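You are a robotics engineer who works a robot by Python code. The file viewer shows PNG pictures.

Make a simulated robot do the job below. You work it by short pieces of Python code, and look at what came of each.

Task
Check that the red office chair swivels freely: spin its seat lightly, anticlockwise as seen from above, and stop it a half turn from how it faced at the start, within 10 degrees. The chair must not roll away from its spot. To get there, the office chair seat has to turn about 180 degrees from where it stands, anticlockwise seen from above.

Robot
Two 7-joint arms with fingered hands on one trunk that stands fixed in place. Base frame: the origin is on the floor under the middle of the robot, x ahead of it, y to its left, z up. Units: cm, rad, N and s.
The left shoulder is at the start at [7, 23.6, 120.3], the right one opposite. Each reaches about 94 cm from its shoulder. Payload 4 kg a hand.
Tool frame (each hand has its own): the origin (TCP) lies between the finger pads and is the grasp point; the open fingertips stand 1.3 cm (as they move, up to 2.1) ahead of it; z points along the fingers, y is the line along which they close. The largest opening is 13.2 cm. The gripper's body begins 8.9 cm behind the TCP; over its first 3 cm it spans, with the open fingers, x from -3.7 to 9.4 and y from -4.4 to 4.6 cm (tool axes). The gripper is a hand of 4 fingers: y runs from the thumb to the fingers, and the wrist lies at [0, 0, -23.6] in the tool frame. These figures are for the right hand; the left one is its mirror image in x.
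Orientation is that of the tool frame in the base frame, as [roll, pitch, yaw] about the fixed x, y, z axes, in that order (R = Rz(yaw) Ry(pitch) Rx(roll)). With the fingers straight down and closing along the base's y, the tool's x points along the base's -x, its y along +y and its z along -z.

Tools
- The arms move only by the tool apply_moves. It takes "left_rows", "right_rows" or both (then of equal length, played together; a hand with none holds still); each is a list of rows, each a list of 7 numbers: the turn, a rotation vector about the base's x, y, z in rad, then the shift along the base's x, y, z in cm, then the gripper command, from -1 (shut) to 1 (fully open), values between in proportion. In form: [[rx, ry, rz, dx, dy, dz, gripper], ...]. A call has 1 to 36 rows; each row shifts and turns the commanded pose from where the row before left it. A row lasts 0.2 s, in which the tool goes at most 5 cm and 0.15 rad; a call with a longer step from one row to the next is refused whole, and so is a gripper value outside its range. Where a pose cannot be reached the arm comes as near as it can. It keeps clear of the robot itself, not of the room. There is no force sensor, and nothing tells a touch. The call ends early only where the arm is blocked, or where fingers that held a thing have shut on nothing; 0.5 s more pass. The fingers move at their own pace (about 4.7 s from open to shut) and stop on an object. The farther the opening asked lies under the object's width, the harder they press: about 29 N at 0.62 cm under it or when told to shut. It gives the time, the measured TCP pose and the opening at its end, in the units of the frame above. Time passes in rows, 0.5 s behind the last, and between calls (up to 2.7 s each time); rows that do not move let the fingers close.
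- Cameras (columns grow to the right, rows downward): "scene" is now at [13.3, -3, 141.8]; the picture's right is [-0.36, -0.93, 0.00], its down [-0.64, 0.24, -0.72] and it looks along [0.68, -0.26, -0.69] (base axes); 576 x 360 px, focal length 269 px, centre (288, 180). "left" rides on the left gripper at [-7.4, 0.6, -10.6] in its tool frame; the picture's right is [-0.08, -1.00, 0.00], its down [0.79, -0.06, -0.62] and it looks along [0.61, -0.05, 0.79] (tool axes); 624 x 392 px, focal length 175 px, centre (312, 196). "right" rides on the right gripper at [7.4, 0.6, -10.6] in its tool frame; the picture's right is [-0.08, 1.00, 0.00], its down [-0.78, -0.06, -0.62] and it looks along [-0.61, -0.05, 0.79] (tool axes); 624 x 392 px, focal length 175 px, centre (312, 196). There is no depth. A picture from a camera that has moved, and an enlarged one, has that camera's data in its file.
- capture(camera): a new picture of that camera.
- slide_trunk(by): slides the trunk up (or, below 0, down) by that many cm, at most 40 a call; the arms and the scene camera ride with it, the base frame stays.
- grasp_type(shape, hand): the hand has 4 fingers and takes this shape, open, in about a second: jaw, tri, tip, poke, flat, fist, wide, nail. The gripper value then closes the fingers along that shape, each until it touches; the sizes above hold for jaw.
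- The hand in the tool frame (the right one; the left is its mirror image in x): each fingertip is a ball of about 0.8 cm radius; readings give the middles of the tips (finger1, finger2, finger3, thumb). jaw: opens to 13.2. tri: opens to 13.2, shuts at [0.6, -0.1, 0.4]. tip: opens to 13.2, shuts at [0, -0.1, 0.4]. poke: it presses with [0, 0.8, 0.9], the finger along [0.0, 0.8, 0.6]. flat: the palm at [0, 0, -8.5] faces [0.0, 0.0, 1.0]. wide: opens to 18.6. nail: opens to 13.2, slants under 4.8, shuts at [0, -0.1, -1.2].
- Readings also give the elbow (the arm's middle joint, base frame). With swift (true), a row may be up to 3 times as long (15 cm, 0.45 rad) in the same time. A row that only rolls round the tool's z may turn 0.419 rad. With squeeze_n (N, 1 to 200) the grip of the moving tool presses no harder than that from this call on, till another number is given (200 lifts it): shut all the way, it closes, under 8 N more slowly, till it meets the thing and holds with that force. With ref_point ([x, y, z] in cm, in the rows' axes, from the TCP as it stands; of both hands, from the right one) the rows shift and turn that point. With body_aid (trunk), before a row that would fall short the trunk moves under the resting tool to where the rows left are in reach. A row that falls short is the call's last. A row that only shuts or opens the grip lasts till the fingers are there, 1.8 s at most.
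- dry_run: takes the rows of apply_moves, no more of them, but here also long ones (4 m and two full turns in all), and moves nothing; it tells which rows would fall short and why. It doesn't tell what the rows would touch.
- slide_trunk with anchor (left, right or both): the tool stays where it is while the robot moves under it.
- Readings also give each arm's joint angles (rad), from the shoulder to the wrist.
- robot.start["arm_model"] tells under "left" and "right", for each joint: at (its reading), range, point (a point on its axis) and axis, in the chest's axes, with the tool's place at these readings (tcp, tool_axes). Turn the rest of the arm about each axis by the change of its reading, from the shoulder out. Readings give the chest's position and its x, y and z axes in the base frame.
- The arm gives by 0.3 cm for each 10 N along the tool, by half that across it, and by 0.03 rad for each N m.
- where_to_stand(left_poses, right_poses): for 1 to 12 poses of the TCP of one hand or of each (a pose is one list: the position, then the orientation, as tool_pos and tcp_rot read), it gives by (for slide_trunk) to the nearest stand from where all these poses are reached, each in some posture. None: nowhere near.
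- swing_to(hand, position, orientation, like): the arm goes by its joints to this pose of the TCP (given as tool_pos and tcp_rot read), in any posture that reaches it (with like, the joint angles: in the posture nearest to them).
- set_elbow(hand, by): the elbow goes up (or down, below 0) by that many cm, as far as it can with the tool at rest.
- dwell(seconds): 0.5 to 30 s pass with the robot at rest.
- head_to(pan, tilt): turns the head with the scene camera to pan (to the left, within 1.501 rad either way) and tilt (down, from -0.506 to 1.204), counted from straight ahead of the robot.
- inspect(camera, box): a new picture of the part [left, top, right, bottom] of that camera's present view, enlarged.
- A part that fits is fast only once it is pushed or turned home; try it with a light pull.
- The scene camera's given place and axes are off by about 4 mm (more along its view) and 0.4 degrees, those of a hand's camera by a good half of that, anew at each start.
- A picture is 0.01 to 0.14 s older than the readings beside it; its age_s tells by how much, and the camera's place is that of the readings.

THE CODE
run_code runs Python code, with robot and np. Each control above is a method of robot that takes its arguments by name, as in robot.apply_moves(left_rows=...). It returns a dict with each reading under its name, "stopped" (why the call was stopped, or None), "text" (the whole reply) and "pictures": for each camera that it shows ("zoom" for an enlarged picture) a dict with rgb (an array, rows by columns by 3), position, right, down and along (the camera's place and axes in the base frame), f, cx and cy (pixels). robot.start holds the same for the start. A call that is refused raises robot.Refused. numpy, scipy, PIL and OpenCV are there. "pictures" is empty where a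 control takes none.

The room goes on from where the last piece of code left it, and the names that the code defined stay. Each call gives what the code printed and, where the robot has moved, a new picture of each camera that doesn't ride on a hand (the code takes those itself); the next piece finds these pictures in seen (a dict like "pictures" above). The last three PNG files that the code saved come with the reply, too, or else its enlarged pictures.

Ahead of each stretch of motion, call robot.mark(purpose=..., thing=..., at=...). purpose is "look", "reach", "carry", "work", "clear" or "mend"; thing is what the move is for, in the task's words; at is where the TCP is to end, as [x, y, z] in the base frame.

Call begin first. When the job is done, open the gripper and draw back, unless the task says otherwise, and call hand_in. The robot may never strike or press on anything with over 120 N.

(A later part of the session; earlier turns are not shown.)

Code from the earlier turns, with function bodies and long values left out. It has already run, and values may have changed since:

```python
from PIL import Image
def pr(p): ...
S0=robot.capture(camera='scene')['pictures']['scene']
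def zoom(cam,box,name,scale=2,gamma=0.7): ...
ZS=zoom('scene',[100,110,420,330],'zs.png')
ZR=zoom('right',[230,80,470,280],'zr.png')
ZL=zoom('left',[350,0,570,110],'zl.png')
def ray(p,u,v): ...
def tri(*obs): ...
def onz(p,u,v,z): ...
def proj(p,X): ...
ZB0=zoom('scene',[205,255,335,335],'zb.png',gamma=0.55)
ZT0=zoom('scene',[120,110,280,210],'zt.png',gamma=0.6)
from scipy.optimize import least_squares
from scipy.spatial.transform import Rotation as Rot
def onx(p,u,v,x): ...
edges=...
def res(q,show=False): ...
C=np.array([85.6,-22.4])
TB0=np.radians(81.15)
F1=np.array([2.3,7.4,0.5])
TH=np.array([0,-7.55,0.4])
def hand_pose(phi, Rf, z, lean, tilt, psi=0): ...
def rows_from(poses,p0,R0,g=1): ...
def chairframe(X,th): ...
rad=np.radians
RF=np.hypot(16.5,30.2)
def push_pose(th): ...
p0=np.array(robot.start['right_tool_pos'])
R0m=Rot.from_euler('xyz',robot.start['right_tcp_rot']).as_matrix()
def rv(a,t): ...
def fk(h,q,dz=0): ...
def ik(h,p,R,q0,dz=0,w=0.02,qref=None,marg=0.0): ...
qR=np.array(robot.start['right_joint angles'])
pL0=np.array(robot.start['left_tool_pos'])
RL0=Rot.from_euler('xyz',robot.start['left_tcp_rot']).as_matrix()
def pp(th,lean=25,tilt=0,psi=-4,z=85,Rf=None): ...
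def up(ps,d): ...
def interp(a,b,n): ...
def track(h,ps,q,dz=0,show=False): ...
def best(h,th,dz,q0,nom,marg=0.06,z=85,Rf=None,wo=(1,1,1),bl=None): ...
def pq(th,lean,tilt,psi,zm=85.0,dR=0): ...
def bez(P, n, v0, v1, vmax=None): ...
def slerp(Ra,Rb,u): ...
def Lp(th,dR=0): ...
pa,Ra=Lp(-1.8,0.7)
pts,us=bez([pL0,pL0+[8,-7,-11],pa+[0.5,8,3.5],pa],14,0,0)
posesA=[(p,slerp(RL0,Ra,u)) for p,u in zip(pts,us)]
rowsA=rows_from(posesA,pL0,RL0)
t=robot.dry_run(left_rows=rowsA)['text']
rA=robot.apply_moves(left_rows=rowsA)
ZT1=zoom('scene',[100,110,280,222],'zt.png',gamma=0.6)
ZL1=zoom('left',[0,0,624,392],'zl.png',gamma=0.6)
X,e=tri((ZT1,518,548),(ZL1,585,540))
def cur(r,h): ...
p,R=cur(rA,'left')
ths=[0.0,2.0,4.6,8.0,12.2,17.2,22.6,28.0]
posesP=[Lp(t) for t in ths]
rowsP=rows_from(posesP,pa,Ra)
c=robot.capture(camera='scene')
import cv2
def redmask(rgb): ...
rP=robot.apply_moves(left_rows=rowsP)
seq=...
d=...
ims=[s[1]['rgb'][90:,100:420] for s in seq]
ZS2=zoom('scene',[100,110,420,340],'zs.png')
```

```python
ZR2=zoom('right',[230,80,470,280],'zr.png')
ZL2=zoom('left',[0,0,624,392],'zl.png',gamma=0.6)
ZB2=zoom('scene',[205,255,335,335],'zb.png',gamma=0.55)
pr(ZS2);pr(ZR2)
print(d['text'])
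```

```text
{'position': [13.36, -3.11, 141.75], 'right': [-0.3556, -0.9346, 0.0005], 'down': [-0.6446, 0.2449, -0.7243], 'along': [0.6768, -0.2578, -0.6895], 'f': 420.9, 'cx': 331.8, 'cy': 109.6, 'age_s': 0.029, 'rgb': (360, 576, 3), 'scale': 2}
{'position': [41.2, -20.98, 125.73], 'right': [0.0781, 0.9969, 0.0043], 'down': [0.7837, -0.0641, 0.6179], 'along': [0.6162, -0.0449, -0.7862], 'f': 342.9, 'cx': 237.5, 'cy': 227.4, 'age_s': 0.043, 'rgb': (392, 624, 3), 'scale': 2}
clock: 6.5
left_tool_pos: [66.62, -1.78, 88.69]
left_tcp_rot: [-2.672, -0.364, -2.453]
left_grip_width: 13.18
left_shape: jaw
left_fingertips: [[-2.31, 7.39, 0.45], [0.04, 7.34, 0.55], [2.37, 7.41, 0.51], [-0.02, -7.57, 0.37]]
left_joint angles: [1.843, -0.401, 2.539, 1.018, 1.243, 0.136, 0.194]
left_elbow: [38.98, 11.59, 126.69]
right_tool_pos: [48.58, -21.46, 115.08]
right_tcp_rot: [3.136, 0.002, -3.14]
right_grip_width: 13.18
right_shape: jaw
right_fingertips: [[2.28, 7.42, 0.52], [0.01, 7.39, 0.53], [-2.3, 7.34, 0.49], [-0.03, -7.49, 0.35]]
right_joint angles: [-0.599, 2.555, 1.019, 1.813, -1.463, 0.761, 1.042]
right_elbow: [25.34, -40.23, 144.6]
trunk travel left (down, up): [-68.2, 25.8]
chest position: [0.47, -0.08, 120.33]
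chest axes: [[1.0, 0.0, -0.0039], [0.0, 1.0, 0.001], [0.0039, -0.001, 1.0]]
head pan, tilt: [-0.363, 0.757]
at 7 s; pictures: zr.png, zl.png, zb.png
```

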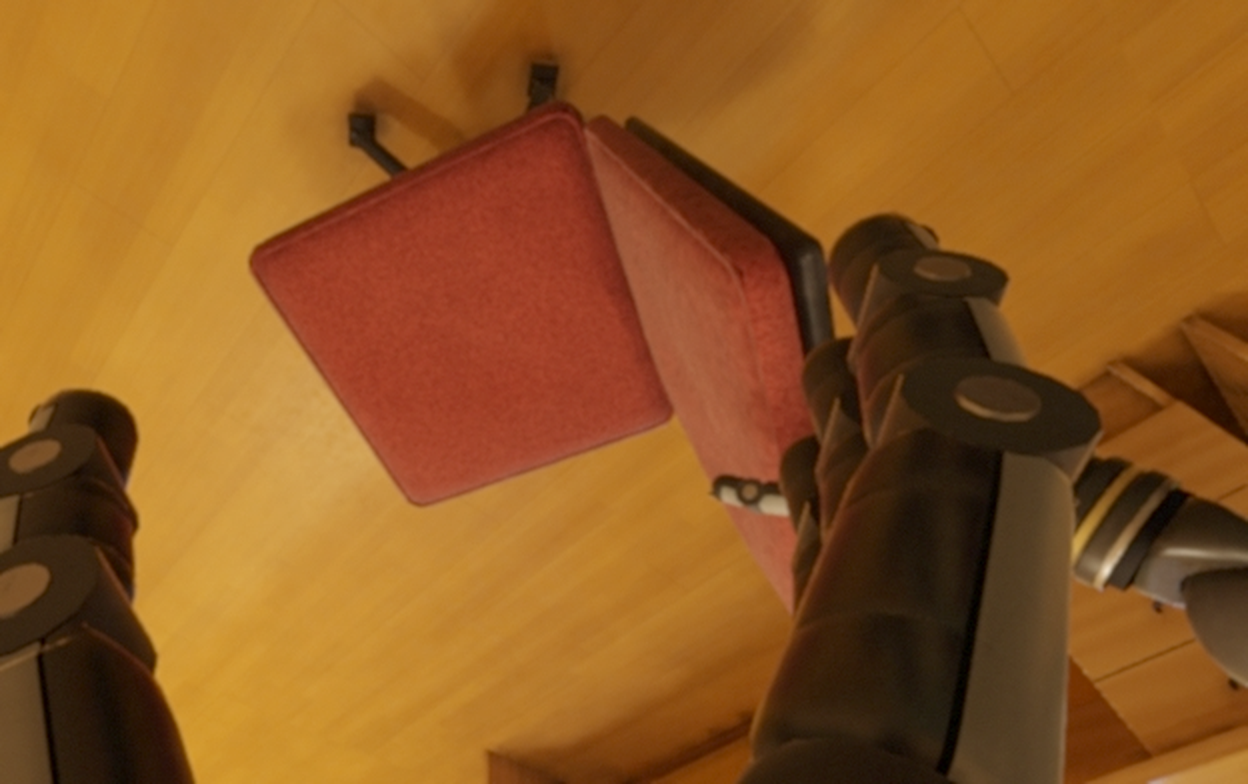

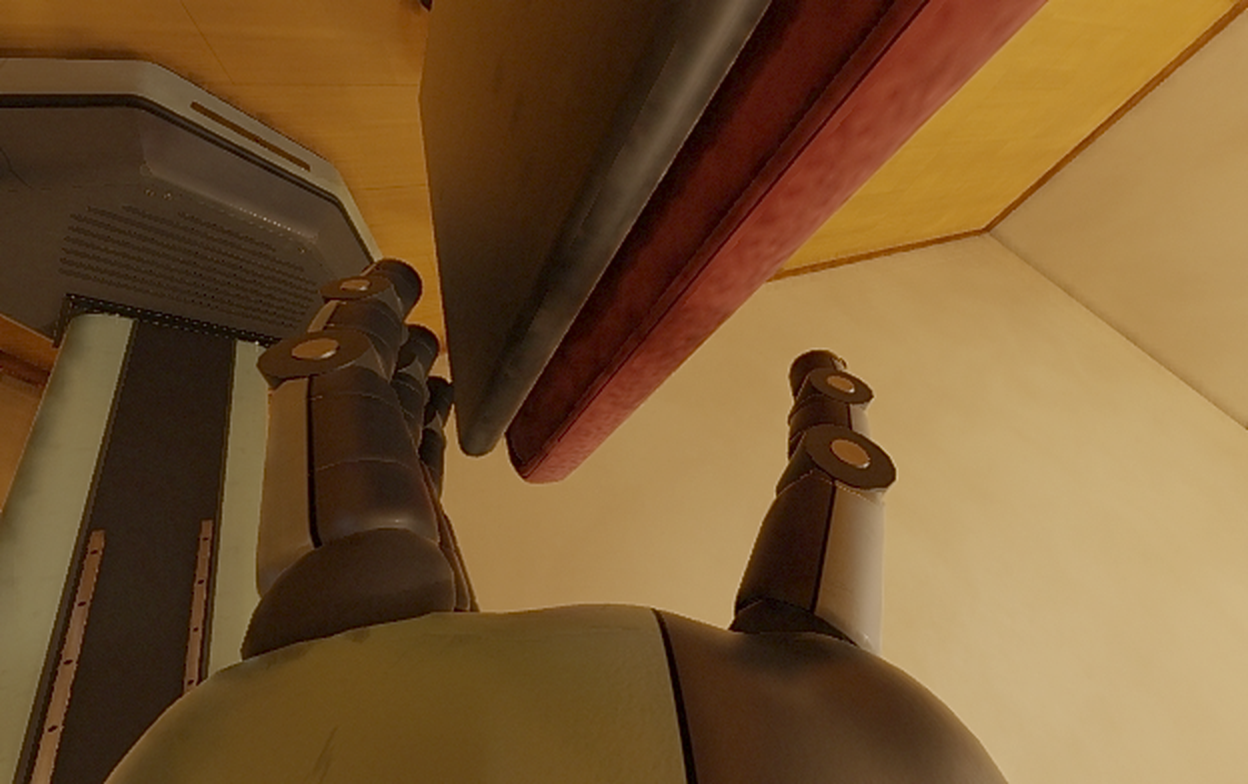

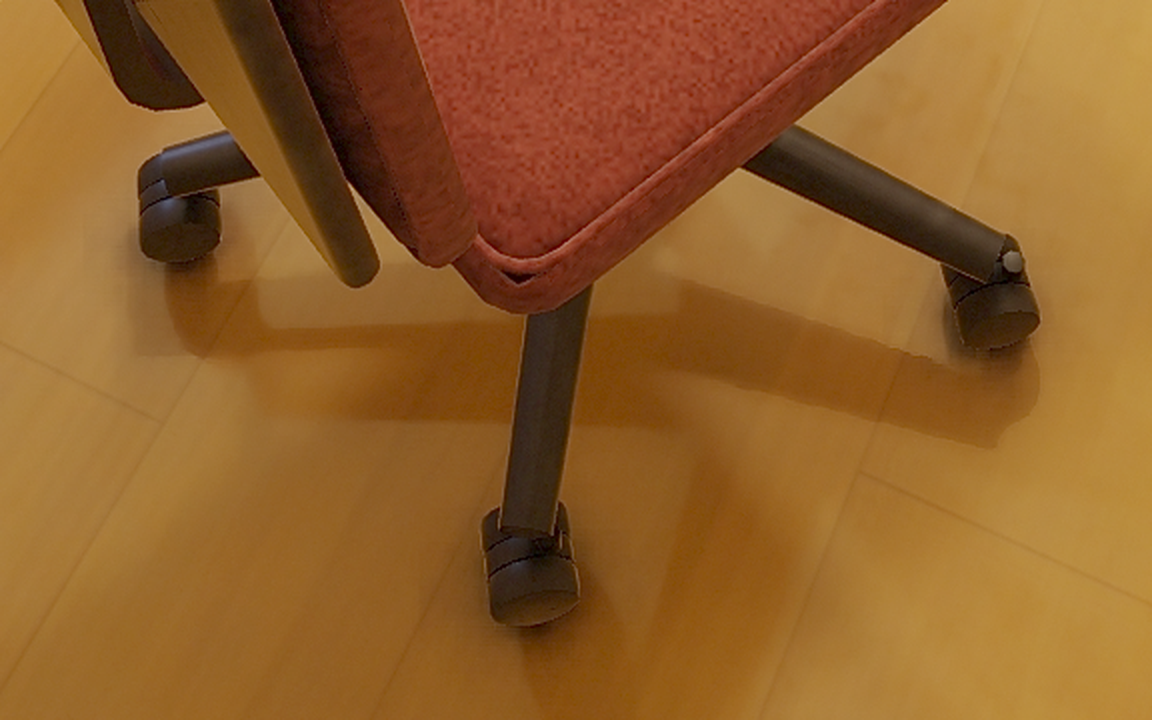

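```python
def fitseat(E,x0,w=44.9,d=42.35,z=45.4):
    def res(q):
        cx,cy,h=q;f=np.array([np.cos(h),np.sin(h)]);l=np.array([-f[1],f[0]]);r=[]
        for k,L in E.items():
            for p,u,v in L:
                o,dd=ray(p,u,v);X=(o+dd*(z-o[2])/dd[2])[:2]-[cx,cy]
                r.append({'near':X@l+w/2,'far':X@l-w/2,'front':X@f-d/2,'back':X@f+d/2}[k])
        return np.array(r)
    s=least_squares(res,x0);return s.x,np.round(s.fun,1)
E2={'near':[(ZS2,620,535),(ZS2,805,386),(ZB2,600,218),(ZB2,860,12),(ZR2,290,240),(ZR2,530,126)],
'front':[(ZS2,650,215),(ZS2,810,349),(ZR2,265,290),(ZR2,395,481)],
'far':[(ZS2,485,279),(ZS2,605,212),(ZR2,450,496),(ZR2,650,428)]}
for nm,cams in (('scene',(ZS,ZB0,ZT0,ZS2,ZB2)),('right',(ZR,ZR2))):
    sel=lambda E:{k:[o for o in L if any(o[0] is c for c in cams)] for k,L in E.items() if k!='back'}
    a,ra=fitseat(sel(edges),[86,-23,-1.7]);b,rb=fitseat(sel(E2),[86,-23,-1.2])
    t=b[2]-a[2];Rz=np.array([[np.cos(t),-np.sin(t)],[np.sin(t),np.cos(t)]])
    print(nm,a.round(2),b.round(2),np.degrees([a[2],t]).round(1),'axis',np.linalg.solve(np.eye(2)-Rz,b[:2]-Rz@a[:2]).round(1),ra,rb)
X,e=tri((ZS2,445,353),(ZR2,808,252),(ZL2,477,440));print(X,e,chairframe(X,t))
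X,e=tri((ZS2,497,320),(ZR2,740,272));print(X,e,chairframe(X,t))
X=onz(ZS2,283,98,89.3);print(chairframe(X,t))
# three legs
for z in (7,8):
    Ls=[(onz(ZB2,528,525,z)[:2],onz(ZB0,579,175,z+2)[:2]),(onz(ZB2,995,260,z)[:2],onz(ZB0,755,140,z+2)[:2]),(onz(ZB2,163,170,z)[:2],onz(ZB2,240,153,z+.5)[:2])]
    P=np.array([l[0] for l in Ls]);cc=np.linalg.solve(2*(P[1:]-P[0]),(P[1:]**2).sum(1)-(P[0]**2).sum());print(P,cc,np.linalg.norm(P[0]-cc))
p,R=cur(d,'left');print(chairframe(p+R@F1,t))
```

```text
scene [ 85.76 -22.69  -1.73] [ 86.23 -23.02  -1.23] [-99.   28.5] axis [ 86.6 -21.9] [ 0.   0.1  0.  -0.2 -0.   0.  -0.1 -0.  -0.   0.2] [-0.7 -0.4  0.2  0.3  0.2 -0.2  0.2  0.3]
right [ 85.32 -23.76  -1.72] [ 85.97 -23.65  -1.23] [-98.6  28.2] axis [ 85.4 -22.4] [ 0.1  0.2 -0.   0.  -0.1 -0.2] [ 0.1  0.1 -0.   0.  -0.1 -0.1]
[58.5 -1.9 86.8] [0.52, 0.6, 0.19] [28.3 18.8 86.8]
[59.  -6.4 88.2] [0.56, 0.56] [23.9 19.8 88.2]
[ 25.5 -20.7  89.3]
[[ 63.1 -10.1]
 [ 67.5 -40. ]
 [ 90.3   4.3]] [ 86.75498266 -21.89274503] 26.431553869470264
[[ 62.7 -10.1]
 [ 67.1 -39.7]
 [ 89.8   4.3]] [ 86.25340142 -21.72584573] 26.266385507943326
[30.5 16.6 86. ]
at 7 s; pictures: none, as the robot has not moved
```

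```python
print('desk',onz(S0,10,136,74),onz(S0,200,45,74),onz(S0,85,228,0),onz(S0,17,285,0))
TH1=28.3
def Rp(th,dR=0,zm=85.0):
    lean=np.interp(th,[26,60,120],[17,20,18]);tilt=np.interp(th,[26,45,70,100,120],[48,28,8,-6,-12]);psi=np.interp(th,[26,60,120],[2,-8,-20])
    return pp(th,lean,tilt,psi,z=zm-1.3*np.sin(rad(tilt)),Rf=RF+dR+np.interp(th,[28,120],[-0.3,0.3]))
def fork(th,b,s,z,lean,tilt,psi,ref=np.zeros(3)):
    a=TB0+rad(th);eb=np.array([np.cos(a),np.sin(a),0]);es=np.array([-np.sin(a),np.cos(a),0])
    _,R=hand_pose(a,0,0,rad(lean),rad(tilt),rad(psi))
    return np.r_[C,z]+b*eb+s*es-R@ref,R
def Tp(th,db=0,z=85.0): return fork(th,21.9+db,np.interp(th,[120,180],[-16.3,-15.5]),z,0,np.interp(th,[120,180],[12,-8]),-5,TH)
for dz in (-18,-22):
    print('dz',dz)
    ps=interp((p0+[0,0,dz],R0m),Rp(26,1.0,93),4)+[Rp(t) for t in (26,35,45,60,75,90,105,120)]+[fork(120,26.3,10,85.8,6,-6,0),fork(120,26.3,-8,85.5,3,6,0)]+[Tp(t) for t in (120,140,160,180)]+[Tp(180,-2,100)]
    track('right',ps,qR,dz,True)
```

```text
desk [149.7  76.2  74. ] [245.9 -18.6  74. ] [157.  82.   0.] [127.5 110.5   0. ]
dz -18
[ 53. -17.  97.] [-0.65  2.57  1.09  1.86 -1.3   0.54  1.07] elb [ 27. -40. 126.] wr [ 48. -18. 120.] 0.0
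[ 57. -12.  96.] [-0.75  2.57  1.19  1.91 -1.2   0.28  1.02] elb [ 29. -40. 124.] wr [ 47. -15. 118.] 0.0
[61. -8. 96.] [-0.89  2.57  1.29  1.92 -1.11  0.    0.89] elb [ 31. -40. 121.] wr [ 47. -13. 114.] 0.01
[65. -3. 96.] [-1.06  2.57  1.37  1.9  -0.97 -0.26  0.65] elb [ 34. -40. 117.] wr [ 49. -11. 111.] 0.01
[66. -4. 88.] [-1.15  2.56  1.24  1.93 -0.8  -0.39  0.59] elb [ 35. -40. 114.] wr [ 50. -11. 103.] 0.0
[63. -7. 88.] [-1.07  2.51  1.23  1.95 -0.9  -0.2   0.49] elb [ 34. -42. 116.] wr [ 49. -14. 105.] 0.0
[ 61. -11.  88.] [-1.    2.48  1.21  1.95 -1.02 -0.02  0.33] elb [ 32. -43. 117.] wr [ 49. -16. 108.] 0.0
[ 59. -17.  88.] [-0.91  2.41  1.15  1.96 -1.13  0.12  0.03] elb [ 30. -45. 118.] wr [ 49. -20. 110.] 0.0
[ 58. -24.  88.] [-0.85  2.35  1.06  1.9  -1.21  0.2  -0.36] elb [ 28. -46. 119.] wr [ 50. -25. 110.] 0.0
[ 60. -31.  88.] [-0.81  2.29  0.96  1.8  -1.23  0.22 -0.77] elb [ 26. -48. 118.] wr [ 52. -31. 110.] 0.0
[ 63. -38.  88.] [-0.8   2.28  0.86  1.63 -1.19  0.24 -1.19] elb [ 26. -48. 118.] wr [ 55. -37. 110.] 0.0
[ 68. -43.  87.] [-0.85  2.34  0.76  1.37 -1.08  0.33 -1.57] elb [ 28. -47. 118.] wr [ 59. -43. 109.] 0.0
[ 65. -41.  86.] [-0.92  2.5   0.75  1.23 -1.27  0.49 -1.45] elb [ 31. -43. 118.] wr [ 61. -40. 109.] 0.0
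[ 58. -24.  86.] [-0.93  2.52  0.97  1.55 -1.28  0.58 -1.06] elb [ 32. -42. 119.] wr [ 58. -27. 109.] 0.0
[ 52. -17.  85.] [-0.96  2.48  1.11  1.77 -1.25  0.6  -0.74] elb [ 32. -43. 118.] wr [ 53. -22. 109.] 0.0
[ 52. -29.  85.] [-0.83  2.4   0.9   1.71 -1.35  0.59 -1.36] elb [ 28. -45. 119.] wr [ 54. -31. 109.] 0.0
[ 57. -40.  85.] [-0.79  2.4   0.68  1.48 -1.31  0.55 -1.98] elb [ 28. -45. 120.] wr [ 57. -40. 109.] 0.0
[ 65. -49.  85.] [-0.89  2.52  0.46  1.09 -1.09  0.7  -2.51] elb [ 31. -43. 119.] wr [ 62. -48. 109.] 0.01
[ 65. -47. 100.] [-0.76  2.57  0.65  0.93 -1.47  0.69 -2.76] elb [ 30. -41. 123.] wr [ 59. -46. 122.] 2.77
dz -22
[ 53. -17.  94.] [-0.65  2.57  1.12  1.84 -1.34  0.55  1.05] elb [ 27. -40. 122.] wr [ 48. -18. 117.] 0.0
[ 57. -12.  94.] [-0.75  2.57  1.25  1.87 -1.27  0.31  0.99] elb [ 29. -40. 120.] wr [ 47. -15. 116.] 0.0
[61. -8. 95.] [-0.9   2.57  1.39  1.88 -1.2   0.04  0.86] elb [ 31. -40. 117.] wr [ 47. -13. 113.] 0.01
[65. -3. 96.] [-1.1   2.57  1.54  1.85 -1.11 -0.23  0.61] elb [ 35. -40. 112.] wr [ 49. -11. 111.] 0.07
[66. -4. 88.] [-1.15  2.54  1.36  1.91 -0.92 -0.34  0.59] elb [ 35. -41. 110.] wr [ 50. -11. 103.] 0.0
[63. -7. 88.] [-1.08  2.5   1.36  1.92 -1.02 -0.14  0.48] elb [ 33. -42. 112.] wr [ 49. -14. 105.] 0.0
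[ 61. -11.  88.] [-1.01  2.47  1.34  1.91 -1.14  0.03  0.31] elb [ 32. -43. 113.] wr [ 49. -16. 108.] 0.0
[ 59. -17.  88.] [-0.93  2.4   1.29  1.9  -1.26  0.17 -0.  ] elb [ 30. -45. 114.] wr [ 49. -20. 110.] 0.0
[ 58. -24.  88.] [-0.87  2.35  1.21  1.84 -1.35  0.24 -0.4 ] elb [ 28. -46. 114.] wr [ 50. -25. 110.] 0.0
[ 60. -31.  88.] [-0.84  2.29  1.12  1.73 -1.38  0.24 -0.83] elb [ 26. -48. 114.] wr [ 52. -31. 110.] 0.0
[ 63. -38.  88.] [-0.83  2.28  1.02  1.56 -1.34  0.24 -1.26] elb [ 26. -48. 114.] wr [ 55. -37. 110.] 0.0
[ 68. -43.  87.] [-0.87  2.34  0.92  1.28 -1.24  0.31 -1.67] elb [ 28. -47. 114.] wr [ 59. -43. 109.] 0.0
[ 65. -41.  86.] [-0.93  2.51  0.88  1.13 -1.44  0.46 -1.57] elb [ 32. -42. 114.] wr [ 61. -40. 109.] 0.0
[ 58. -24.  86.] [-0.95  2.52  1.11  1.47 -1.46  0.58 -1.15] elb [ 32. -42. 115.] wr [ 58. -27. 109.] 0.0
[ 52. -17.  85.] [-0.98  2.48  1.25  1.71 -1.42  0.62 -0.8 ] elb [ 32. -43. 114.] wr [ 53. -22. 109.] 0.0
[ 52. -29.  85.] [-0.8   2.41  0.96  1.65 -1.47  0.63 -1.42] elb [ 28. -45. 116.] wr [ 54. -31. 109.] 0.0
[ 57. -40.  85.] [-0.76  2.42  0.74  1.42 -1.43  0.58 -2.06] elb [ 28. -45. 117.] wr [ 57. -40. 109.] 0.0
[ 65. -49.  85.] [-0.86  2.56  0.48  1.   -1.2   0.75 -2.6 ] elb [ 31. -42. 116.] wr [ 62. -48. 109.] 0.01
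[ 65. -47. 100.] [-0.68  2.57  0.63  0.95 -1.47  0.71 -2.75] elb [ 28. -41. 120.] wr [ 57. -46. 121.] 4.37
at 7 s; pictures: none, as the robot has not moved
```

```python
pb,Rb=posesP[-1];pe=np.array([57,28,113.])
pts,us=bez([pb,pb+[-2,6,8],pe+[3,-9,-7],pe],13,0,0)
posesW=[(p,slerp(Rb,RL0,u)) for p,u in zip(pts,us)]
rowsW=rows_from(posesW,pb,Rb)
t=robot.dry_run(left_rows=rowsW)['text'];print(t,max(np.linalg.norm(r[3:6]) for r in rowsW))
assert t.startswith('every row')
robot.mark(purpose='clear',thing='red office chair',at=pe.tolist())
rW=robot.apply_moves(left_rows=rowsW);print(rW['stopped'],rW['left_tool_pos'])
assert rW['stopped'] is None and np.linalg.norm(np.array(rW['left_tool_pos'])-pe)<3
robot.mark(purpose='reach',thing='red office chair',at=[48.6,-21.5,95.0])
rT=robot.slide_trunk(by=-20);print(rT['text'])
ZR3=zoom('right',[150,20,500,300],'zr.png')
```

```text
every row is in reach
left fingertips at the last pose, as now bent (base frame): [[59.1, 35.6, 112.6], [56.8, 35.6, 112.6], [54.5, 35.6, 112.6], [56.8, 20.6, 112.7]] 4.348294339728864
None [56.73, 28.07, 113.08]
clock: 13.2
left_tool_pos: [56.7, 28.21, 93.22]
left_tcp_rot: [3.141, -0.001, 3.139]
left_grip_width: 13.18
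left_shape: jaw
left_fingertips: [[-2.31, 7.39, 0.45], [0.04, 7.34, 0.55], [2.37, 7.41, 0.51], [-0.02, -7.57, 0.37]]
left_joint angles: [2.555, -0.279, 2.487, 1.557, 1.063, 0.934, -1.075]
left_elbow: [27.83, 16.06, 127.43]
right_tool_pos: [48.55, -21.32, 95.1]
right_tcp_rot: [3.138, 0.002, -3.14]
right_grip_width: 13.18
right_shape: jaw
right_fingertips: [[2.28, 7.42, 0.52], [0.01, 7.39, 0.53], [-2.3, 7.34, 0.49], [-0.03, -7.49, 0.35]]
right_joint angles: [-0.602, 2.555, 1.021, 1.81, -1.466, 0.757, 1.038]
right_elbow: [25.41, -40.62, 124.7]
trunk travel left (down, up): [-48.2, 45.8]
chest position: [0.41, -0.04, 100.37]
chest axes: [[1.0, 0.0, -0.0033], [0.0, 1.0, 0.0005], [0.0033, -0.0005, 1.0]]
head pan, tilt: [-0.363, 0.757]
at 13 s; pictures: scene, zr.png
```

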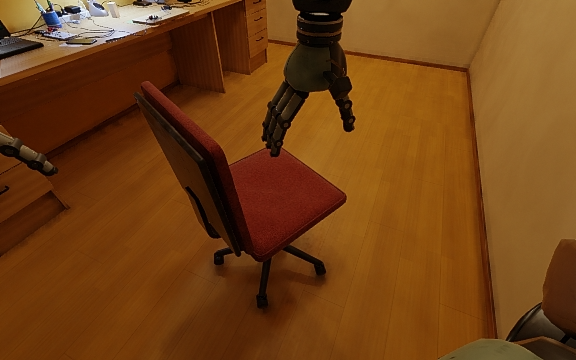

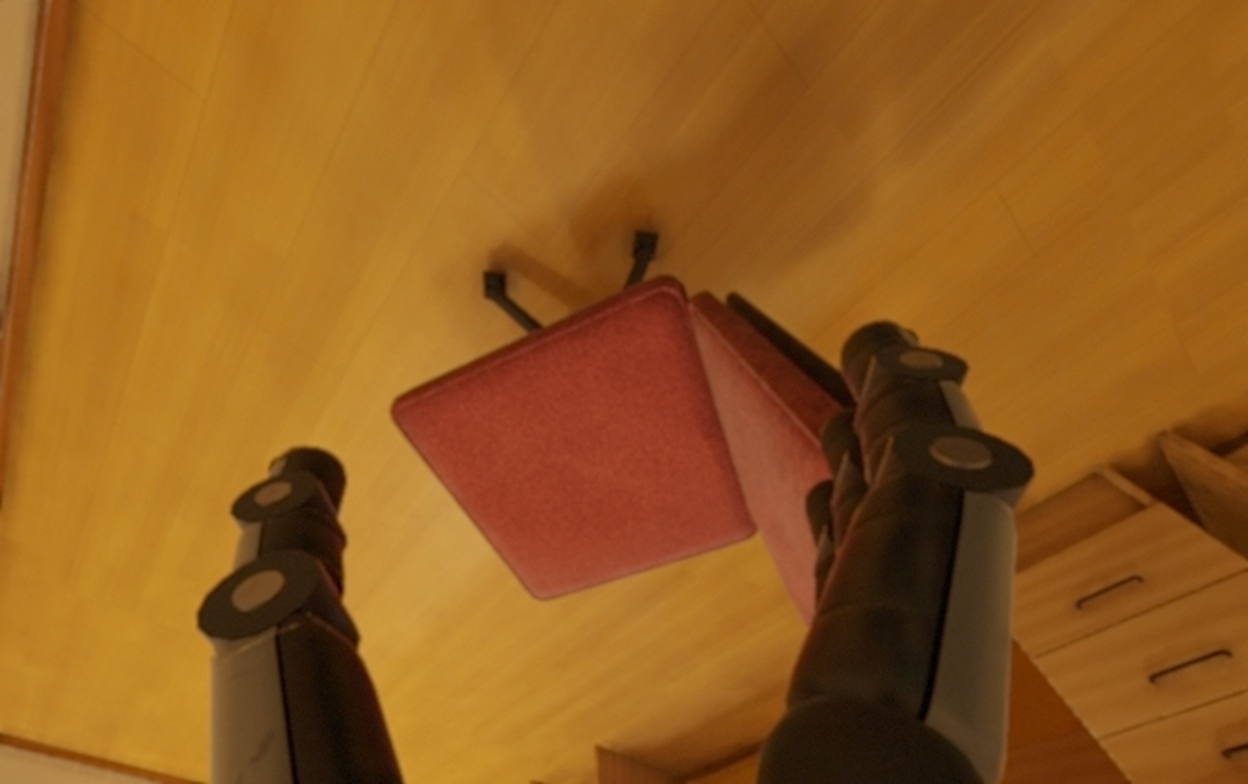

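```python
def seg(a,b,n=4): return [np.array(a)+(np.array(b)-np.array(a))*k/n for k in range(n+1)]
parts={}
for nm,x in (('f1',2.3),('f2',0),('f3',-2.3)):
    parts[nm]=[(q,1.05) for q in seg([x,2.9,-9.2],[x,5.9,-5.4])+seg([x,5.9,-5.4],[x,7.0,-2.2])]+[(q,0.8) for q in seg([x,7.0,-2.2],[x,7.4,0.5])]
parts['th']=[(q,1.15) for q in seg([0,-3,-9.2],[0,-5.8,-5.1])+seg([0,-5.8,-5.1],[0,-7.1,-2])]+[(q,0.95) for q in seg([0,-7.1,-2],[0,-7.55,0.4])]
parts['cam']=[(np.array([x,y,z]),0) for x in (4,6,8,9.4) for y in (-1.4,0.6,2.6) for z in (-8.9,-12)]
parts['palm']=[(np.array([x,y,-8.5]),0) for x in (-3.7,0,3.7) for y in (-4,0,4)]
def sdbox(P,lo,hi):
    q=np.maximum(np.array(lo)-P,P-np.array(hi));return np.linalg.norm(np.maximum(q,0))+min(q.max(),0)
def clear(p,R,th):
    a=TB0+rad(th);out={}
    for nm,L in parts.items():
        m=99
        for q,r in L:
            X=p+R@q;dd=X[:2]-C;P=np.array([dd@[np.cos(a),np.sin(a)]-0.078*(X[2]-87.5),dd@[-np.sin(a),np.cos(a)],X[2]])
            m=min(m,sdbox(P,[27.5,-20.1,48],[29.6,20.1,88.2])-r,sdbox(P,[23.0,-21.6,47],[27.5,21.6,89.7])-r)
        out[nm]=round(float(m),1)
    return out
pr0,Rr0=cur(rT,'right')
pc,Rc=Rp(26.5,1.0)
pts,us=bez([pr0,pr0+[3,9,1.5],pc+[-4,3.5,5],pc],12,0,0.6)
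kk=(np.arange(12)+1)/12;ur=np.minimum(1,(1-np.cos(np.pi*kk))/2*1.0)
posesB=[(p,slerp(Rr0,Rc,u)) for p,u in zip(pts,ur)]
st=[1.6,2.0,2.6,3.3,4.0,4.6]+[5.2]*13+[4.3,3.0,1.5]
th2=26.5+np.cumsum(st)
posesS=[Rp(t) for t in th2]
rowsB=rows_from(posesB+posesS,pr0,Rr0)
for (p,R),r,t in zip(posesB+posesS,rowsB,[TH1]*12+list(th2)):
    print(round(t),p.round(1),round(np.linalg.norm(r[3:6]),1),round(np.linalg.norm(r[:3]),3),clear(p,R,max(t,TH1)))
print(robot.dry_run(right_rows=rowsB)['text'])
```

```text
28 [ 48.8 -20.6  95.2] 0.7 0.019 {'f1': 12.6, 'f2': 10.8, 'f3': 9.2, 'th': 22.1, 'cam': 22.2, 'palm': 17.9}
28 [ 49.4 -19.2  95.4] 1.6 0.055 {'f1': 11.8, 'f2': 10.0, 'f3': 8.3, 'th': 20.5, 'cam': 21.5, 'palm': 17.3}
28 [ 50.3 -17.2  95.4] 2.2 0.088 {'f1': 10.7, 'f2': 8.9, 'f3': 7.3, 'th': 18.2, 'cam': 20.4, 'palm': 16.6}
28 [ 51.5 -14.8  95.3] 2.7 0.114 {'f1': 9.2, 'f2': 7.6, 'f3': 6.4, 'th': 15.4, 'cam': 19.1, 'palm': 15.9}
28 [ 53.  -12.2  95. ] 3.0 0.133 {'f1': 7.3, 'f2': 6.0, 'f3': 5.3, 'th': 12.4, 'cam': 17.3, 'palm': 15.2}
28 [54.8 -9.6 94.4] 3.2 0.143 {'f1': 5.3, 'f2': 4.4, 'f3': 4.5, 'th': 9.4, 'cam': 15.2, 'palm': 14.0}
28 [56.8 -7.1 93.6] 3.3 0.143 {'f1': 3.9, 'f2': 3.8, 'f3': 4.7, 'th': 7.1, 'cam': 12.7, 'palm': 12.1}
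28 [58.9 -5.  92.5] 3.2 0.133 {'f1': 2.8, 'f2': 3.4, 'f3': 4.7, 'th': 5.5, 'cam': 9.8, 'palm': 9.4}
28 [60.9 -3.4 91.3] 2.9 0.114 {'f1': 2.3, 'f2': 3.1, 'f3': 4.3, 'th': 4.1, 'cam': 6.9, 'palm': 6.5}
28 [62.9 -2.5 89.8] 2.5 0.088 {'f1': 1.3, 'f2': 2.6, 'f3': 3.8, 'th': 3.3, 'cam': 4.0, 'palm': 3.8}
28 [64.3 -2.6 88.4] 2.0 0.055 {'f1': -0.1, 'f2': 1.3, 'f3': 2.7, 'th': 3.4, 'cam': 1.9, 'palm': 1.7}
28 [65.1 -3.1 87.5] 1.3 0.019 {'f1': -1.1, 'f2': 0.2, 'f3': 1.6, 'th': 3.4, 'cam': 0.8, 'palm': 0.6}
28 [65.3 -4.3 87.6] 1.2 0.034 {'f1': -1.9, 'f2': -0.8, 'f3': 0.6, 'th': 4.4, 'cam': 1.3, 'palm': 1.2}
30 [64.7 -4.9 87.6] 0.9 0.043 {'f1': -1.8, 'f2': -0.8, 'f3': 0.6, 'th': 4.5, 'cam': 1.4, 'palm': 1.2}
33 [64.  -5.8 87.7] 1.2 0.056 {'f1': -1.7, 'f2': -0.6, 'f3': 0.7, 'th': 4.6, 'cam': 1.6, 'palm': 1.3}
36 [63.1 -7.  87.8] 1.5 0.071 {'f1': -1.6, 'f2': -0.5, 'f3': 0.8, 'th': 4.7, 'cam': 1.9, 'palm': 1.5}
40 [62.1 -8.5 87.9] 1.8 0.087 {'f1': -1.3, 'f2': -0.3, 'f3': 0.9, 'th': 4.7, 'cam': 2.3, 'palm': 1.9}
45 [ 61.1 -10.4  88. ] 2.1 0.1 {'f1': -1.0, 'f2': -0.0, 'f3': 1.0, 'th': 4.6, 'cam': 2.6, 'palm': 2.5}
50 [ 60.1 -12.6  88. ] 2.4 0.096 {'f1': -0.8, 'f2': 0.1, 'f3': 1.1, 'th': 4.6, 'cam': 3.1, 'palm': 3.0}
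55 [ 59.3 -14.9  88.1] 2.4 0.095 {'f1': -0.5, 'f2': 0.3, 'f3': 1.2, 'th': 4.6, 'cam': 3.5, 'palm': 3.4}
60 [ 58.7 -17.2  88.2] 2.4 0.096 {'f1': -0.4, 'f2': 0.4, 'f3': 1.2, 'th': 4.5, 'cam': 4.0, 'palm': 3.9}
65 [ 58.4 -19.6  88.1] 2.4 0.103 {'f1': -0.3, 'f2': 0.5, 'f3': 1.3, 'th': 4.4, 'cam': 4.5, 'palm': 4.3}
71 [ 58.2 -21.9  88.1] 2.4 0.101 {'f1': -0.2, 'f2': 0.6, 'f3': 1.3, 'th': 4.4, 'cam': 4.9, 'palm': 4.6}
76 [ 58.3 -24.4  88. ] 2.5 0.084 {'f1': -0.1, 'f2': 0.6, 'f3': 1.3, 'th': 4.3, 'cam': 5.1, 'palm': 4.8}
81 [ 58.6 -26.9  88. ] 2.5 0.084 {'f1': -0.0, 'f2': 0.6, 'f3': 1.3, 'th': 4.3, 'cam': 5.4, 'palm': 5.0}
86 [ 59.2 -29.3  87.9] 2.5 0.084 {'f1': 0.1, 'f2': 0.7, 'f3': 1.3, 'th': 4.2, 'cam': 5.7, 'palm': 5.1}
91 [ 59.9 -31.7  87.8] 2.5 0.084 {'f1': 0.1, 'f2': 0.7, 'f3': 1.2, 'th': 4.2, 'cam': 5.9, 'palm': 5.3}
97 [ 60.9 -34.   87.8] 2.5 0.084 {'f1': 0.1, 'f2': 0.7, 'f3': 1.2, 'th': 4.1, 'cam': 6.0, 'palm': 5.4}
102 [ 62.1 -36.2  87.7] 2.5 0.081 {'f1': 0.1, 'f2': 0.6, 'f3': 1.2, 'th': 4.1, 'cam': 6.0, 'palm': 5.5}
107 [ 63.5 -38.3  87.6] 2.5 0.077 {'f1': 0.2, 'f2': 0.6, 'f3': 1.1, 'th': 4.0, 'cam': 6.1, 'palm': 5.4}
112 [ 65.  -40.3  87.6] 2.6 0.077 {'f1': 0.2, 'f2': 0.6, 'f3': 1.1, 'th': 4.0, 'cam': 6.1, 'palm': 5.2}
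117 [ 66.5 -41.9  87.5] 2.1 0.064 {'f1': 0.2, 'f2': 0.6, 'f3': 1.0, 'th': 4.0, 'cam': 6.1, 'palm': 5.1}
120 [ 67.6 -42.9  87.5] 1.5 0.044 {'f1': 0.2, 'f2': 0.6, 'f3': 1.0, 'th': 4.0, 'cam': 6.2, 'palm': 5.0}
121 [ 68.1 -43.4  87.5] 0.7 0.025 {'f1': 0.2, 'f2': 0.6, 'f3': 1.0, 'th': 4.0, 'cam': 6.2, 'palm': 4.9}
right hand would fall short: row 6, 8 (row 6: joint 2, 5 at its end (1 is at the shoulder); short by 1.2 cm and 0.052 rad; another posture of the arm reaches the last pose; with body_aid the robot looks for a place from which the rows are in reach)
right fingertips at the last pose, as now bent (base frame): [[63.5, -49.3, 85.3], [62.3, -47.4, 84.8], [61.2, -45.4, 84.3], [74.0, -39.3, 89.4]]
at 13 s; pictures: scene
```

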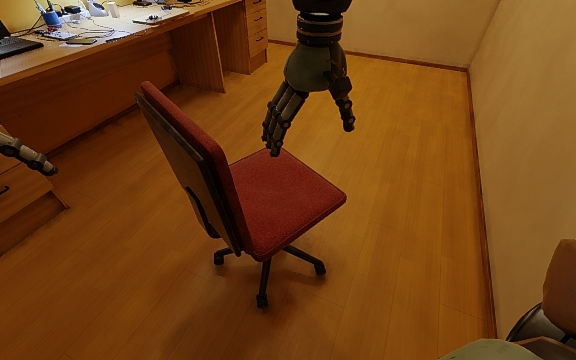

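```python
qR1=np.array(rT['right_joint angles'])
for th in (27,35,45,60):
    res=[]
    for lean in (18,24,30,36):
        for tilt in (0,10,20,30,38,46,54,62):
            for psi in (0,10,20,30):
                p,R=fork(th,30.3,16.8,85.3,lean,tilt,psi,F1)
                c=clear(p,R,th)
                if c['f1']<-0.15 or c['f2']<0.1: continue
                q,e=ik('right',p,R,qR1,-20,w=0.05,marg=0.03)
                res.append((round(e,1),tilt,lean,psi,q.round(2).tolist(),c))
    res.sort(key=lambda r:r[:3]);print('th',th)
    for r in res[:7]:print(r)
```

```text
th 27
(np.float64(4.9), 62, 24, 10, [-1.12, 2.54, 1.29, 2.22, -1.16, -0.83, 1.22], {'f1': -0.0, 'f2': 0.1, 'f3': 0.7, 'th': 3.7, 'cam': 5.1, 'palm': 3.8})
(np.float64(5.5), 54, 24, 10, [-1.12, 2.54, 1.36, 2.16, -1.23, -0.65, 1.16], {'f1': -0.1, 'f2': 0.2, 'f3': 0.5, 'th': 4.1, 'cam': 4.5, 'palm': 3.9})
(np.float64(6.1), 62, 36, 20, [-1.12, 2.54, 1.29, 2.24, -1.18, -0.88, 1.18], {'f1': 0.1, 'f2': 0.3, 'f3': 0.9, 'th': 3.9, 'cam': 5.2, 'palm': 4.2})
(np.float64(6.5), 46, 24, 10, [-1.12, 2.54, 1.42, 2.1, -1.27, -0.5, 1.08], {'f1': -0.1, 'f2': 0.2, 'f3': 0.4, 'th': 4.7, 'cam': 4.1, 'palm': 3.7})
(np.float64(6.9), 54, 36, 20, [-1.12, 2.54, 1.36, 2.19, -1.25, -0.73, 1.1], {'f1': 0.1, 'f2': 0.4, 'f3': 0.9, 'th': 4.4, 'cam': 4.7, 'palm': 4.4})
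(np.float64(7.0), 38, 36, 30, [-1.12, 2.54, 1.43, 2.06, -1.22, -0.48, 0.73], {'f1': -0.1, 'f2': 0.9, 'f3': 1.7, 'th': 5.8, 'cam': 3.9, 'palm': 3.4})
(np.float64(7.3), 62, 30, 10, [-1.12, 2.54, 1.32, 2.24, -1.26, -0.83, 1.3], {'f1': 0.1, 'f2': 0.1, 'f3': 0.7, 'th': 3.9, 'cam': 5.5, 'palm': 4.3})
th 35
(np.float64(0.0), 62, 24, 10, [-1.12, 2.54, 1.3, 2.31, -1.24, -0.86, 1.28], {'f1': -0.0, 'f2': 0.1, 'f3': 0.7, 'th': 3.7, 'cam': 5.1, 'palm': 3.8})
(np.float64(0.6), 54, 24, 10, [-1.12, 2.54, 1.38, 2.23, -1.29, -0.67, 1.18], {'f1': -0.1, 'f2': 0.2, 'f3': 0.5, 'th': 4.1, 'cam': 4.5, 'palm': 3.9})
(np.float64(1.3), 62, 36, 20, [-1.12, 2.54, 1.29, 2.33, -1.28, -0.92, 1.25], {'f1': 0.1, 'f2': 0.3, 'f3': 0.9, 'th': 3.9, 'cam': 5.2, 'palm': 4.2})
(np.float64(1.7), 46, 24, 10, [-1.12, 2.54, 1.44, 2.15, -1.33, -0.5, 1.06], {'f1': -0.1, 'f2': 0.2, 'f3': 0.4, 'th': 4.7, 'cam': 4.1, 'palm': 3.7})
(np.float64(2.0), 54, 36, 20, [-1.12, 2.54, 1.38, 2.27, -1.33, -0.75, 1.14], {'f1': 0.1, 'f2': 0.4, 'f3': 0.9, 'th': 4.4, 'cam': 4.7, 'palm': 4.4})
(np.float64(2.3), 38, 36, 30, [-1.12, 2.54, 1.45, 2.11, -1.28, -0.47, 0.7], {'f1': -0.1, 'f2': 0.9, 'f3': 1.7, 'th': 5.8, 'cam': 3.9, 'palm': 3.4})
(np.float64(2.5), 62, 30, 10, [-1.12, 2.54, 1.32, 2.33, -1.35, -0.87, 1.36], {'f1': 0.1, 'f2': 0.1, 'f3': 0.7, 'th': 3.9, 'cam': 5.5, 'palm': 4.3})
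th 45
(np.float64(0.0), 30, 24, 10, [-0.99, 2.54, 1.36, 2.05, -1.33, -0.17, 0.75], {'f1': 0.1, 'f2': 0.3, 'f3': 0.6, 'th': 5.5, 'cam': 4.3, 'palm': 3.9})
(np.float64(0.0), 30, 30, 20, [-0.93, 2.54, 1.28, 2.1, -1.23, -0.21, 0.65], {'f1': 0.1, 'f2': 0.7, 'f3': 1.3, 'th': 5.7, 'cam': 4.3, 'palm': 3.8})
(np.float64(0.0), 30, 36, 30, [-0.83, 2.54, 1.15, 2.16, -1.08, -0.26, 0.55], {'f1': 0.1, 'f2': 1.0, 'f3': 1.9, 'th': 5.6, 'cam': 4.2, 'palm': 3.7})
(np.float64(0.0), 38, 24, 10, [-0.76, 2.51, 1.04, 2.19, -1.0, -0.23, 0.85], {'f1': 0.0, 'f2': 0.3, 'f3': 0.5, 'th': 5.3, 'cam': 4.0, 'palm': 3.7})
(np.float64(0.0), 38, 30, 10, [-0.9, 2.54, 1.25, 2.21, -1.27, -0.34, 0.96], {'f1': 0.1, 'f2': 0.3, 'f3': 0.5, 'th': 5.4, 'cam': 4.4, 'palm': 4.2})
(np.float64(0.0), 38, 30, 20, [-0.76, 2.49, 1.04, 2.21, -0.96, -0.29, 0.71], {'f1': 0.0, 'f2': 0.6, 'f3': 1.1, 'th': 5.6, 'cam': 4.0, 'palm': 3.5})
(np.float64(0.0), 38, 36, 20, [-0.82, 2.54, 1.14, 2.25, -1.14, -0.39, 0.85], {'f1': 0.1, 'f2': 0.6, 'f3': 1.1, 'th': 5.8, 'cam': 4.3, 'palm': 4.1})
th 60
(np.float64(0.0), 10, 18, 10, [-0.85, 2.54, 1.13, 1.86, -1.27, 0.22, 0.18], {'f1': -0.0, 'f2': 0.4, 'f3': 0.8, 'th': 5.1, 'cam': 5.2, 'palm': 5.0})
(np.float64(0.0), 10, 18, 20, [-0.81, 2.54, 1.07, 1.87, -1.18, 0.26, 0.03], {'f1': -0.1, 'f2': 0.6, 'f3': 1.4, 'th': 4.5, 'cam': 5.1, 'palm': 4.9})
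(np.float64(0.0), 10, 24, 10, [-0.85, 2.54, 1.18, 1.94, -1.33, 0.11, 0.26], {'f1': 0.1, 'f2': 0.4, 'f3': 0.8, 'th': 5.3, 'cam': 5.4, 'palm': 5.3})
(np.float64(0.0), 10, 24, 20, [-0.76, 2.54, 1.05, 1.96, -1.16, 0.16, 0.11], {'f1': 0.1, 'f2': 0.8, 'f3': 1.6, 'th': 4.8, 'cam': 5.3, 'palm': 5.1})
(np.float64(0.0), 10, 24, 30, [-0.7, 2.54, 0.96, 1.97, -1.02, 0.21, -0.04], {'f1': 0.0, 'f2': 1.1, 'f3': 2.3, 'th': 3.8, 'cam': 5.2, 'palm': 5.0})
(np.float64(0.0), 10, 30, 10, [-0.9, 2.54, 1.28, 2.01, -1.44, -0.02, 0.34], {'f1': 0.1, 'f2': 0.4, 'f3': 0.8, 'th': 5.7, 'cam': 5.7, 'palm': 5.7})
(np.float64(0.0), 10, 30, 20, [-0.74, 2.54, 1.07, 2.05, -1.19, 0.05, 0.2], {'f1': 0.1, 'f2': 0.8, 'f3': 1.6, 'th': 5.1, 'cam': 5.4, 'palm': 5.4})
at 13 s; pictures: none, as the robot has not moved
```

```python
th=27.0;res=[]
for lean in (0,6,12,18,24):
    for tilt in (38,46,54,62,70):
        for psi in (-5,0,5,10,15,20):
            p,R=fork(th,30.3,17.0,85.0,lean,tilt,psi,F1)
            c=clear(p,R,th);pen=-min(c['f1'],c['f2'],c['f3'])
            if pen>0.9: continue
            p,R=fork(th,30.3+pen+0.5,17.0,85.0,lean,tilt,psi,F1)
            q,e=ik('right',p,R,qR1,-20,w=0.05,marg=0.0)
            res.append((round(float(e),1),pen,tilt,lean,psi,q.round(2).tolist(),chairframe(p+R@[0,0,-23.6],rad(th)).tolist(),c))
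res.sort(key=lambda r:r[:3])
for r in res[:22]:print(r)
```

```text
(0.0, 0.7, 70, 12, 10, [-1.14, 2.57, 1.14, 2.22, -0.79, -1.0, 1.05], [25.3, 39.1, 95.8], {'f1': -0.7, 'f2': -0.7, 'f3': 0.6, 'th': 3.6, 'cam': 4.9, 'palm': 3.3})
(0.0, 0.8, 70, 6, 5, [-1.08, 2.57, 1.06, 2.23, -0.67, -0.97, 1.03], [24.8, 39.0, 95.6], {'f1': -0.8, 'f2': -0.8, 'f3': 0.5, 'th': 3.7, 'cam': 4.9, 'palm': 3.2})
(0.0, 0.9, 62, 6, 5, [-1.14, 2.57, 1.25, 2.16, -0.93, -0.78, 1.11], [25.1, 37.3, 98.6], {'f1': -0.9, 'f2': -0.6, 'f3': 0.4, 'th': 3.6, 'cam': 4.5, 'palm': 2.9})
(0.0, 0.9, 62, 18, 20, [-1.09, 2.57, 1.19, 2.16, -0.83, -0.77, 0.95], [24.8, 37.0, 98.9], {'f1': -0.9, 'f2': -0.5, 'f3': 0.8, 'th': 3.7, 'cam': 4.1, 'palm': 2.9})
(0.0, 0.9, 70, 0, 0, [-1.04, 2.57, 0.99, 2.23, -0.56, -0.95, 1.01], [24.3, 38.9, 95.4], {'f1': -0.8, 'f2': -0.9, 'f3': 0.5, 'th': 3.7, 'cam': 4.8, 'palm': 3.1})
(0.0, 0.9, 70, 0, 5, [-1.04, 2.5, 0.92, 2.21, -0.31, -0.86, 0.75], [22.4, 38.1, 95.4], {'f1': -0.9, 'f2': -0.9, 'f3': 0.5, 'th': 3.8, 'cam': 4.2, 'palm': 2.6})
(0.0, 0.9, 70, 6, 10, [-1.02, 2.53, 0.92, 2.21, -0.37, -0.88, 0.8], [23.0, 38.3, 95.6], {'f1': -0.9, 'f2': -0.9, 'f3': 0.6, 'th': 3.7, 'cam': 4.3, 'palm': 2.7})
(0.0, 0.9, 70, 12, 15, [-1.0, 2.56, 0.92, 2.22, -0.42, -0.91, 0.84], [23.6, 38.5, 95.8], {'f1': -0.9, 'f2': -0.9, 'f3': 0.7, 'th': 3.6, 'cam': 4.4, 'palm': 2.9})
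(0.0, 0.9, 70, 18, 20, [-1.03, 2.57, 0.97, 2.22, -0.5, -0.94, 0.86], [24.3, 38.7, 95.8], {'f1': -0.9, 'f2': -0.8, 'f3': 0.8, 'th': 3.6, 'cam': 4.5, 'palm': 3.0})
(0.3, 0.6, 70, 18, 15, [-1.15, 2.57, 1.17, 2.23, -0.84, -1.02, 1.05], [25.9, 39.2, 95.8], {'f1': -0.6, 'f2': -0.6, 'f3': 0.7, 'th': 3.6, 'cam': 5.0, 'palm': 3.3})
(0.5, 0.8, 62, 12, 10, [-1.15, 2.57, 1.27, 2.17, -0.98, -0.8, 1.09], [25.7, 37.4, 98.8], {'f1': -0.8, 'f2': -0.5, 'f3': 0.5, 'th': 3.6, 'cam': 4.6, 'palm': 3.0})
(0.6, 0.9, 54, 6, 5, [-1.15, 2.57, 1.34, 2.09, -1.04, -0.58, 1.08], [25.3, 35.2, 101.4], {'f1': -0.9, 'f2': -0.5, 'f3': 0.2, 'th': 3.7, 'cam': 4.0, 'palm': 3.0})
(0.7, 0.7, 62, 0, -5, [-1.15, 2.57, 1.26, 2.18, -1.01, -0.8, 1.24], [25.9, 37.8, 98.3], {'f1': -0.7, 'f2': -0.7, 'f3': 0.1, 'th': 3.6, 'cam': 4.9, 'palm': 3.0})
(0.7, 0.8, 70, 0, -5, [-1.15, 2.57, 1.16, 2.24, -0.86, -1.02, 1.19], [26.1, 39.4, 95.4], {'f1': -0.6, 'f2': -0.8, 'f3': 0.4, 'th': 3.8, 'cam': 5.2, 'palm': 3.4})
(0.7, 0.9, 54, 18, 20, [-1.15, 2.57, 1.34, 2.08, -1.02, -0.6, 0.92], [25.6, 35.0, 101.7], {'f1': -0.9, 'f2': -0.2, 'f3': 0.8, 'th': 4.1, 'cam': 3.5, 'palm': 3.0})
(0.8, 0.5, 70, 24, 20, [-1.15, 2.57, 1.17, 2.24, -0.86, -1.04, 1.04], [26.4, 39.4, 95.7], {'f1': -0.5, 'f2': -0.5, 'f3': 0.8, 'th': 3.5, 'cam': 5.1, 'palm': 3.4})
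(1.0, 0.7, 54, 0, -5, [-1.15, 2.57, 1.34, 2.11, -1.08, -0.6, 1.22], [25.7, 35.7, 101.0], {'f1': -0.7, 'f2': -0.7, 'f3': -0.2, 'th': 3.6, 'cam': 4.4, 'palm': 2.9})
(1.0, 0.7, 62, 18, 15, [-1.15, 2.57, 1.28, 2.18, -1.0, -0.82, 1.07], [26.4, 37.6, 98.9], {'f1': -0.7, 'f2': -0.3, 'f3': 0.6, 'th': 3.6, 'cam': 4.6, 'palm': 3.1})
(1.2, 0.7, 70, 6, 0, [-1.15, 2.57, 1.17, 2.24, -0.9, -1.02, 1.19], [26.7, 39.5, 95.6], {'f1': -0.5, 'f2': -0.7, 'f3': 0.5, 'th': 3.7, 'cam': 5.2, 'palm': 3.4})
(1.3, 0.6, 62, 6, 0, [-1.15, 2.57, 1.28, 2.18, -1.04, -0.8, 1.23], [26.6, 37.8, 98.6], {'f1': -0.6, 'f2': -0.5, 'f3': 0.2, 'th': 3.6, 'cam': 4.9, 'palm': 3.1})
(1.3, 0.8, 54, 12, 10, [-1.15, 2.57, 1.35, 2.1, -1.07, -0.6, 1.05], [26.1, 35.3, 101.6], {'f1': -0.8, 'f2': -0.4, 'f3': 0.4, 'th': 3.8, 'cam': 4.0, 'palm': 3.1})
(1.5, 0.6, 62, 24, 20, [-1.15, 2.57, 1.28, 2.19, -1.02, -0.84, 1.05], [27.1, 37.8, 98.8], {'f1': -0.6, 'f2': -0.2, 'f3': 0.8, 'th': 3.6, 'cam': 4.7, 'palm': 3.2})
at 13 s; pictures: none, as the robot has not moved
```

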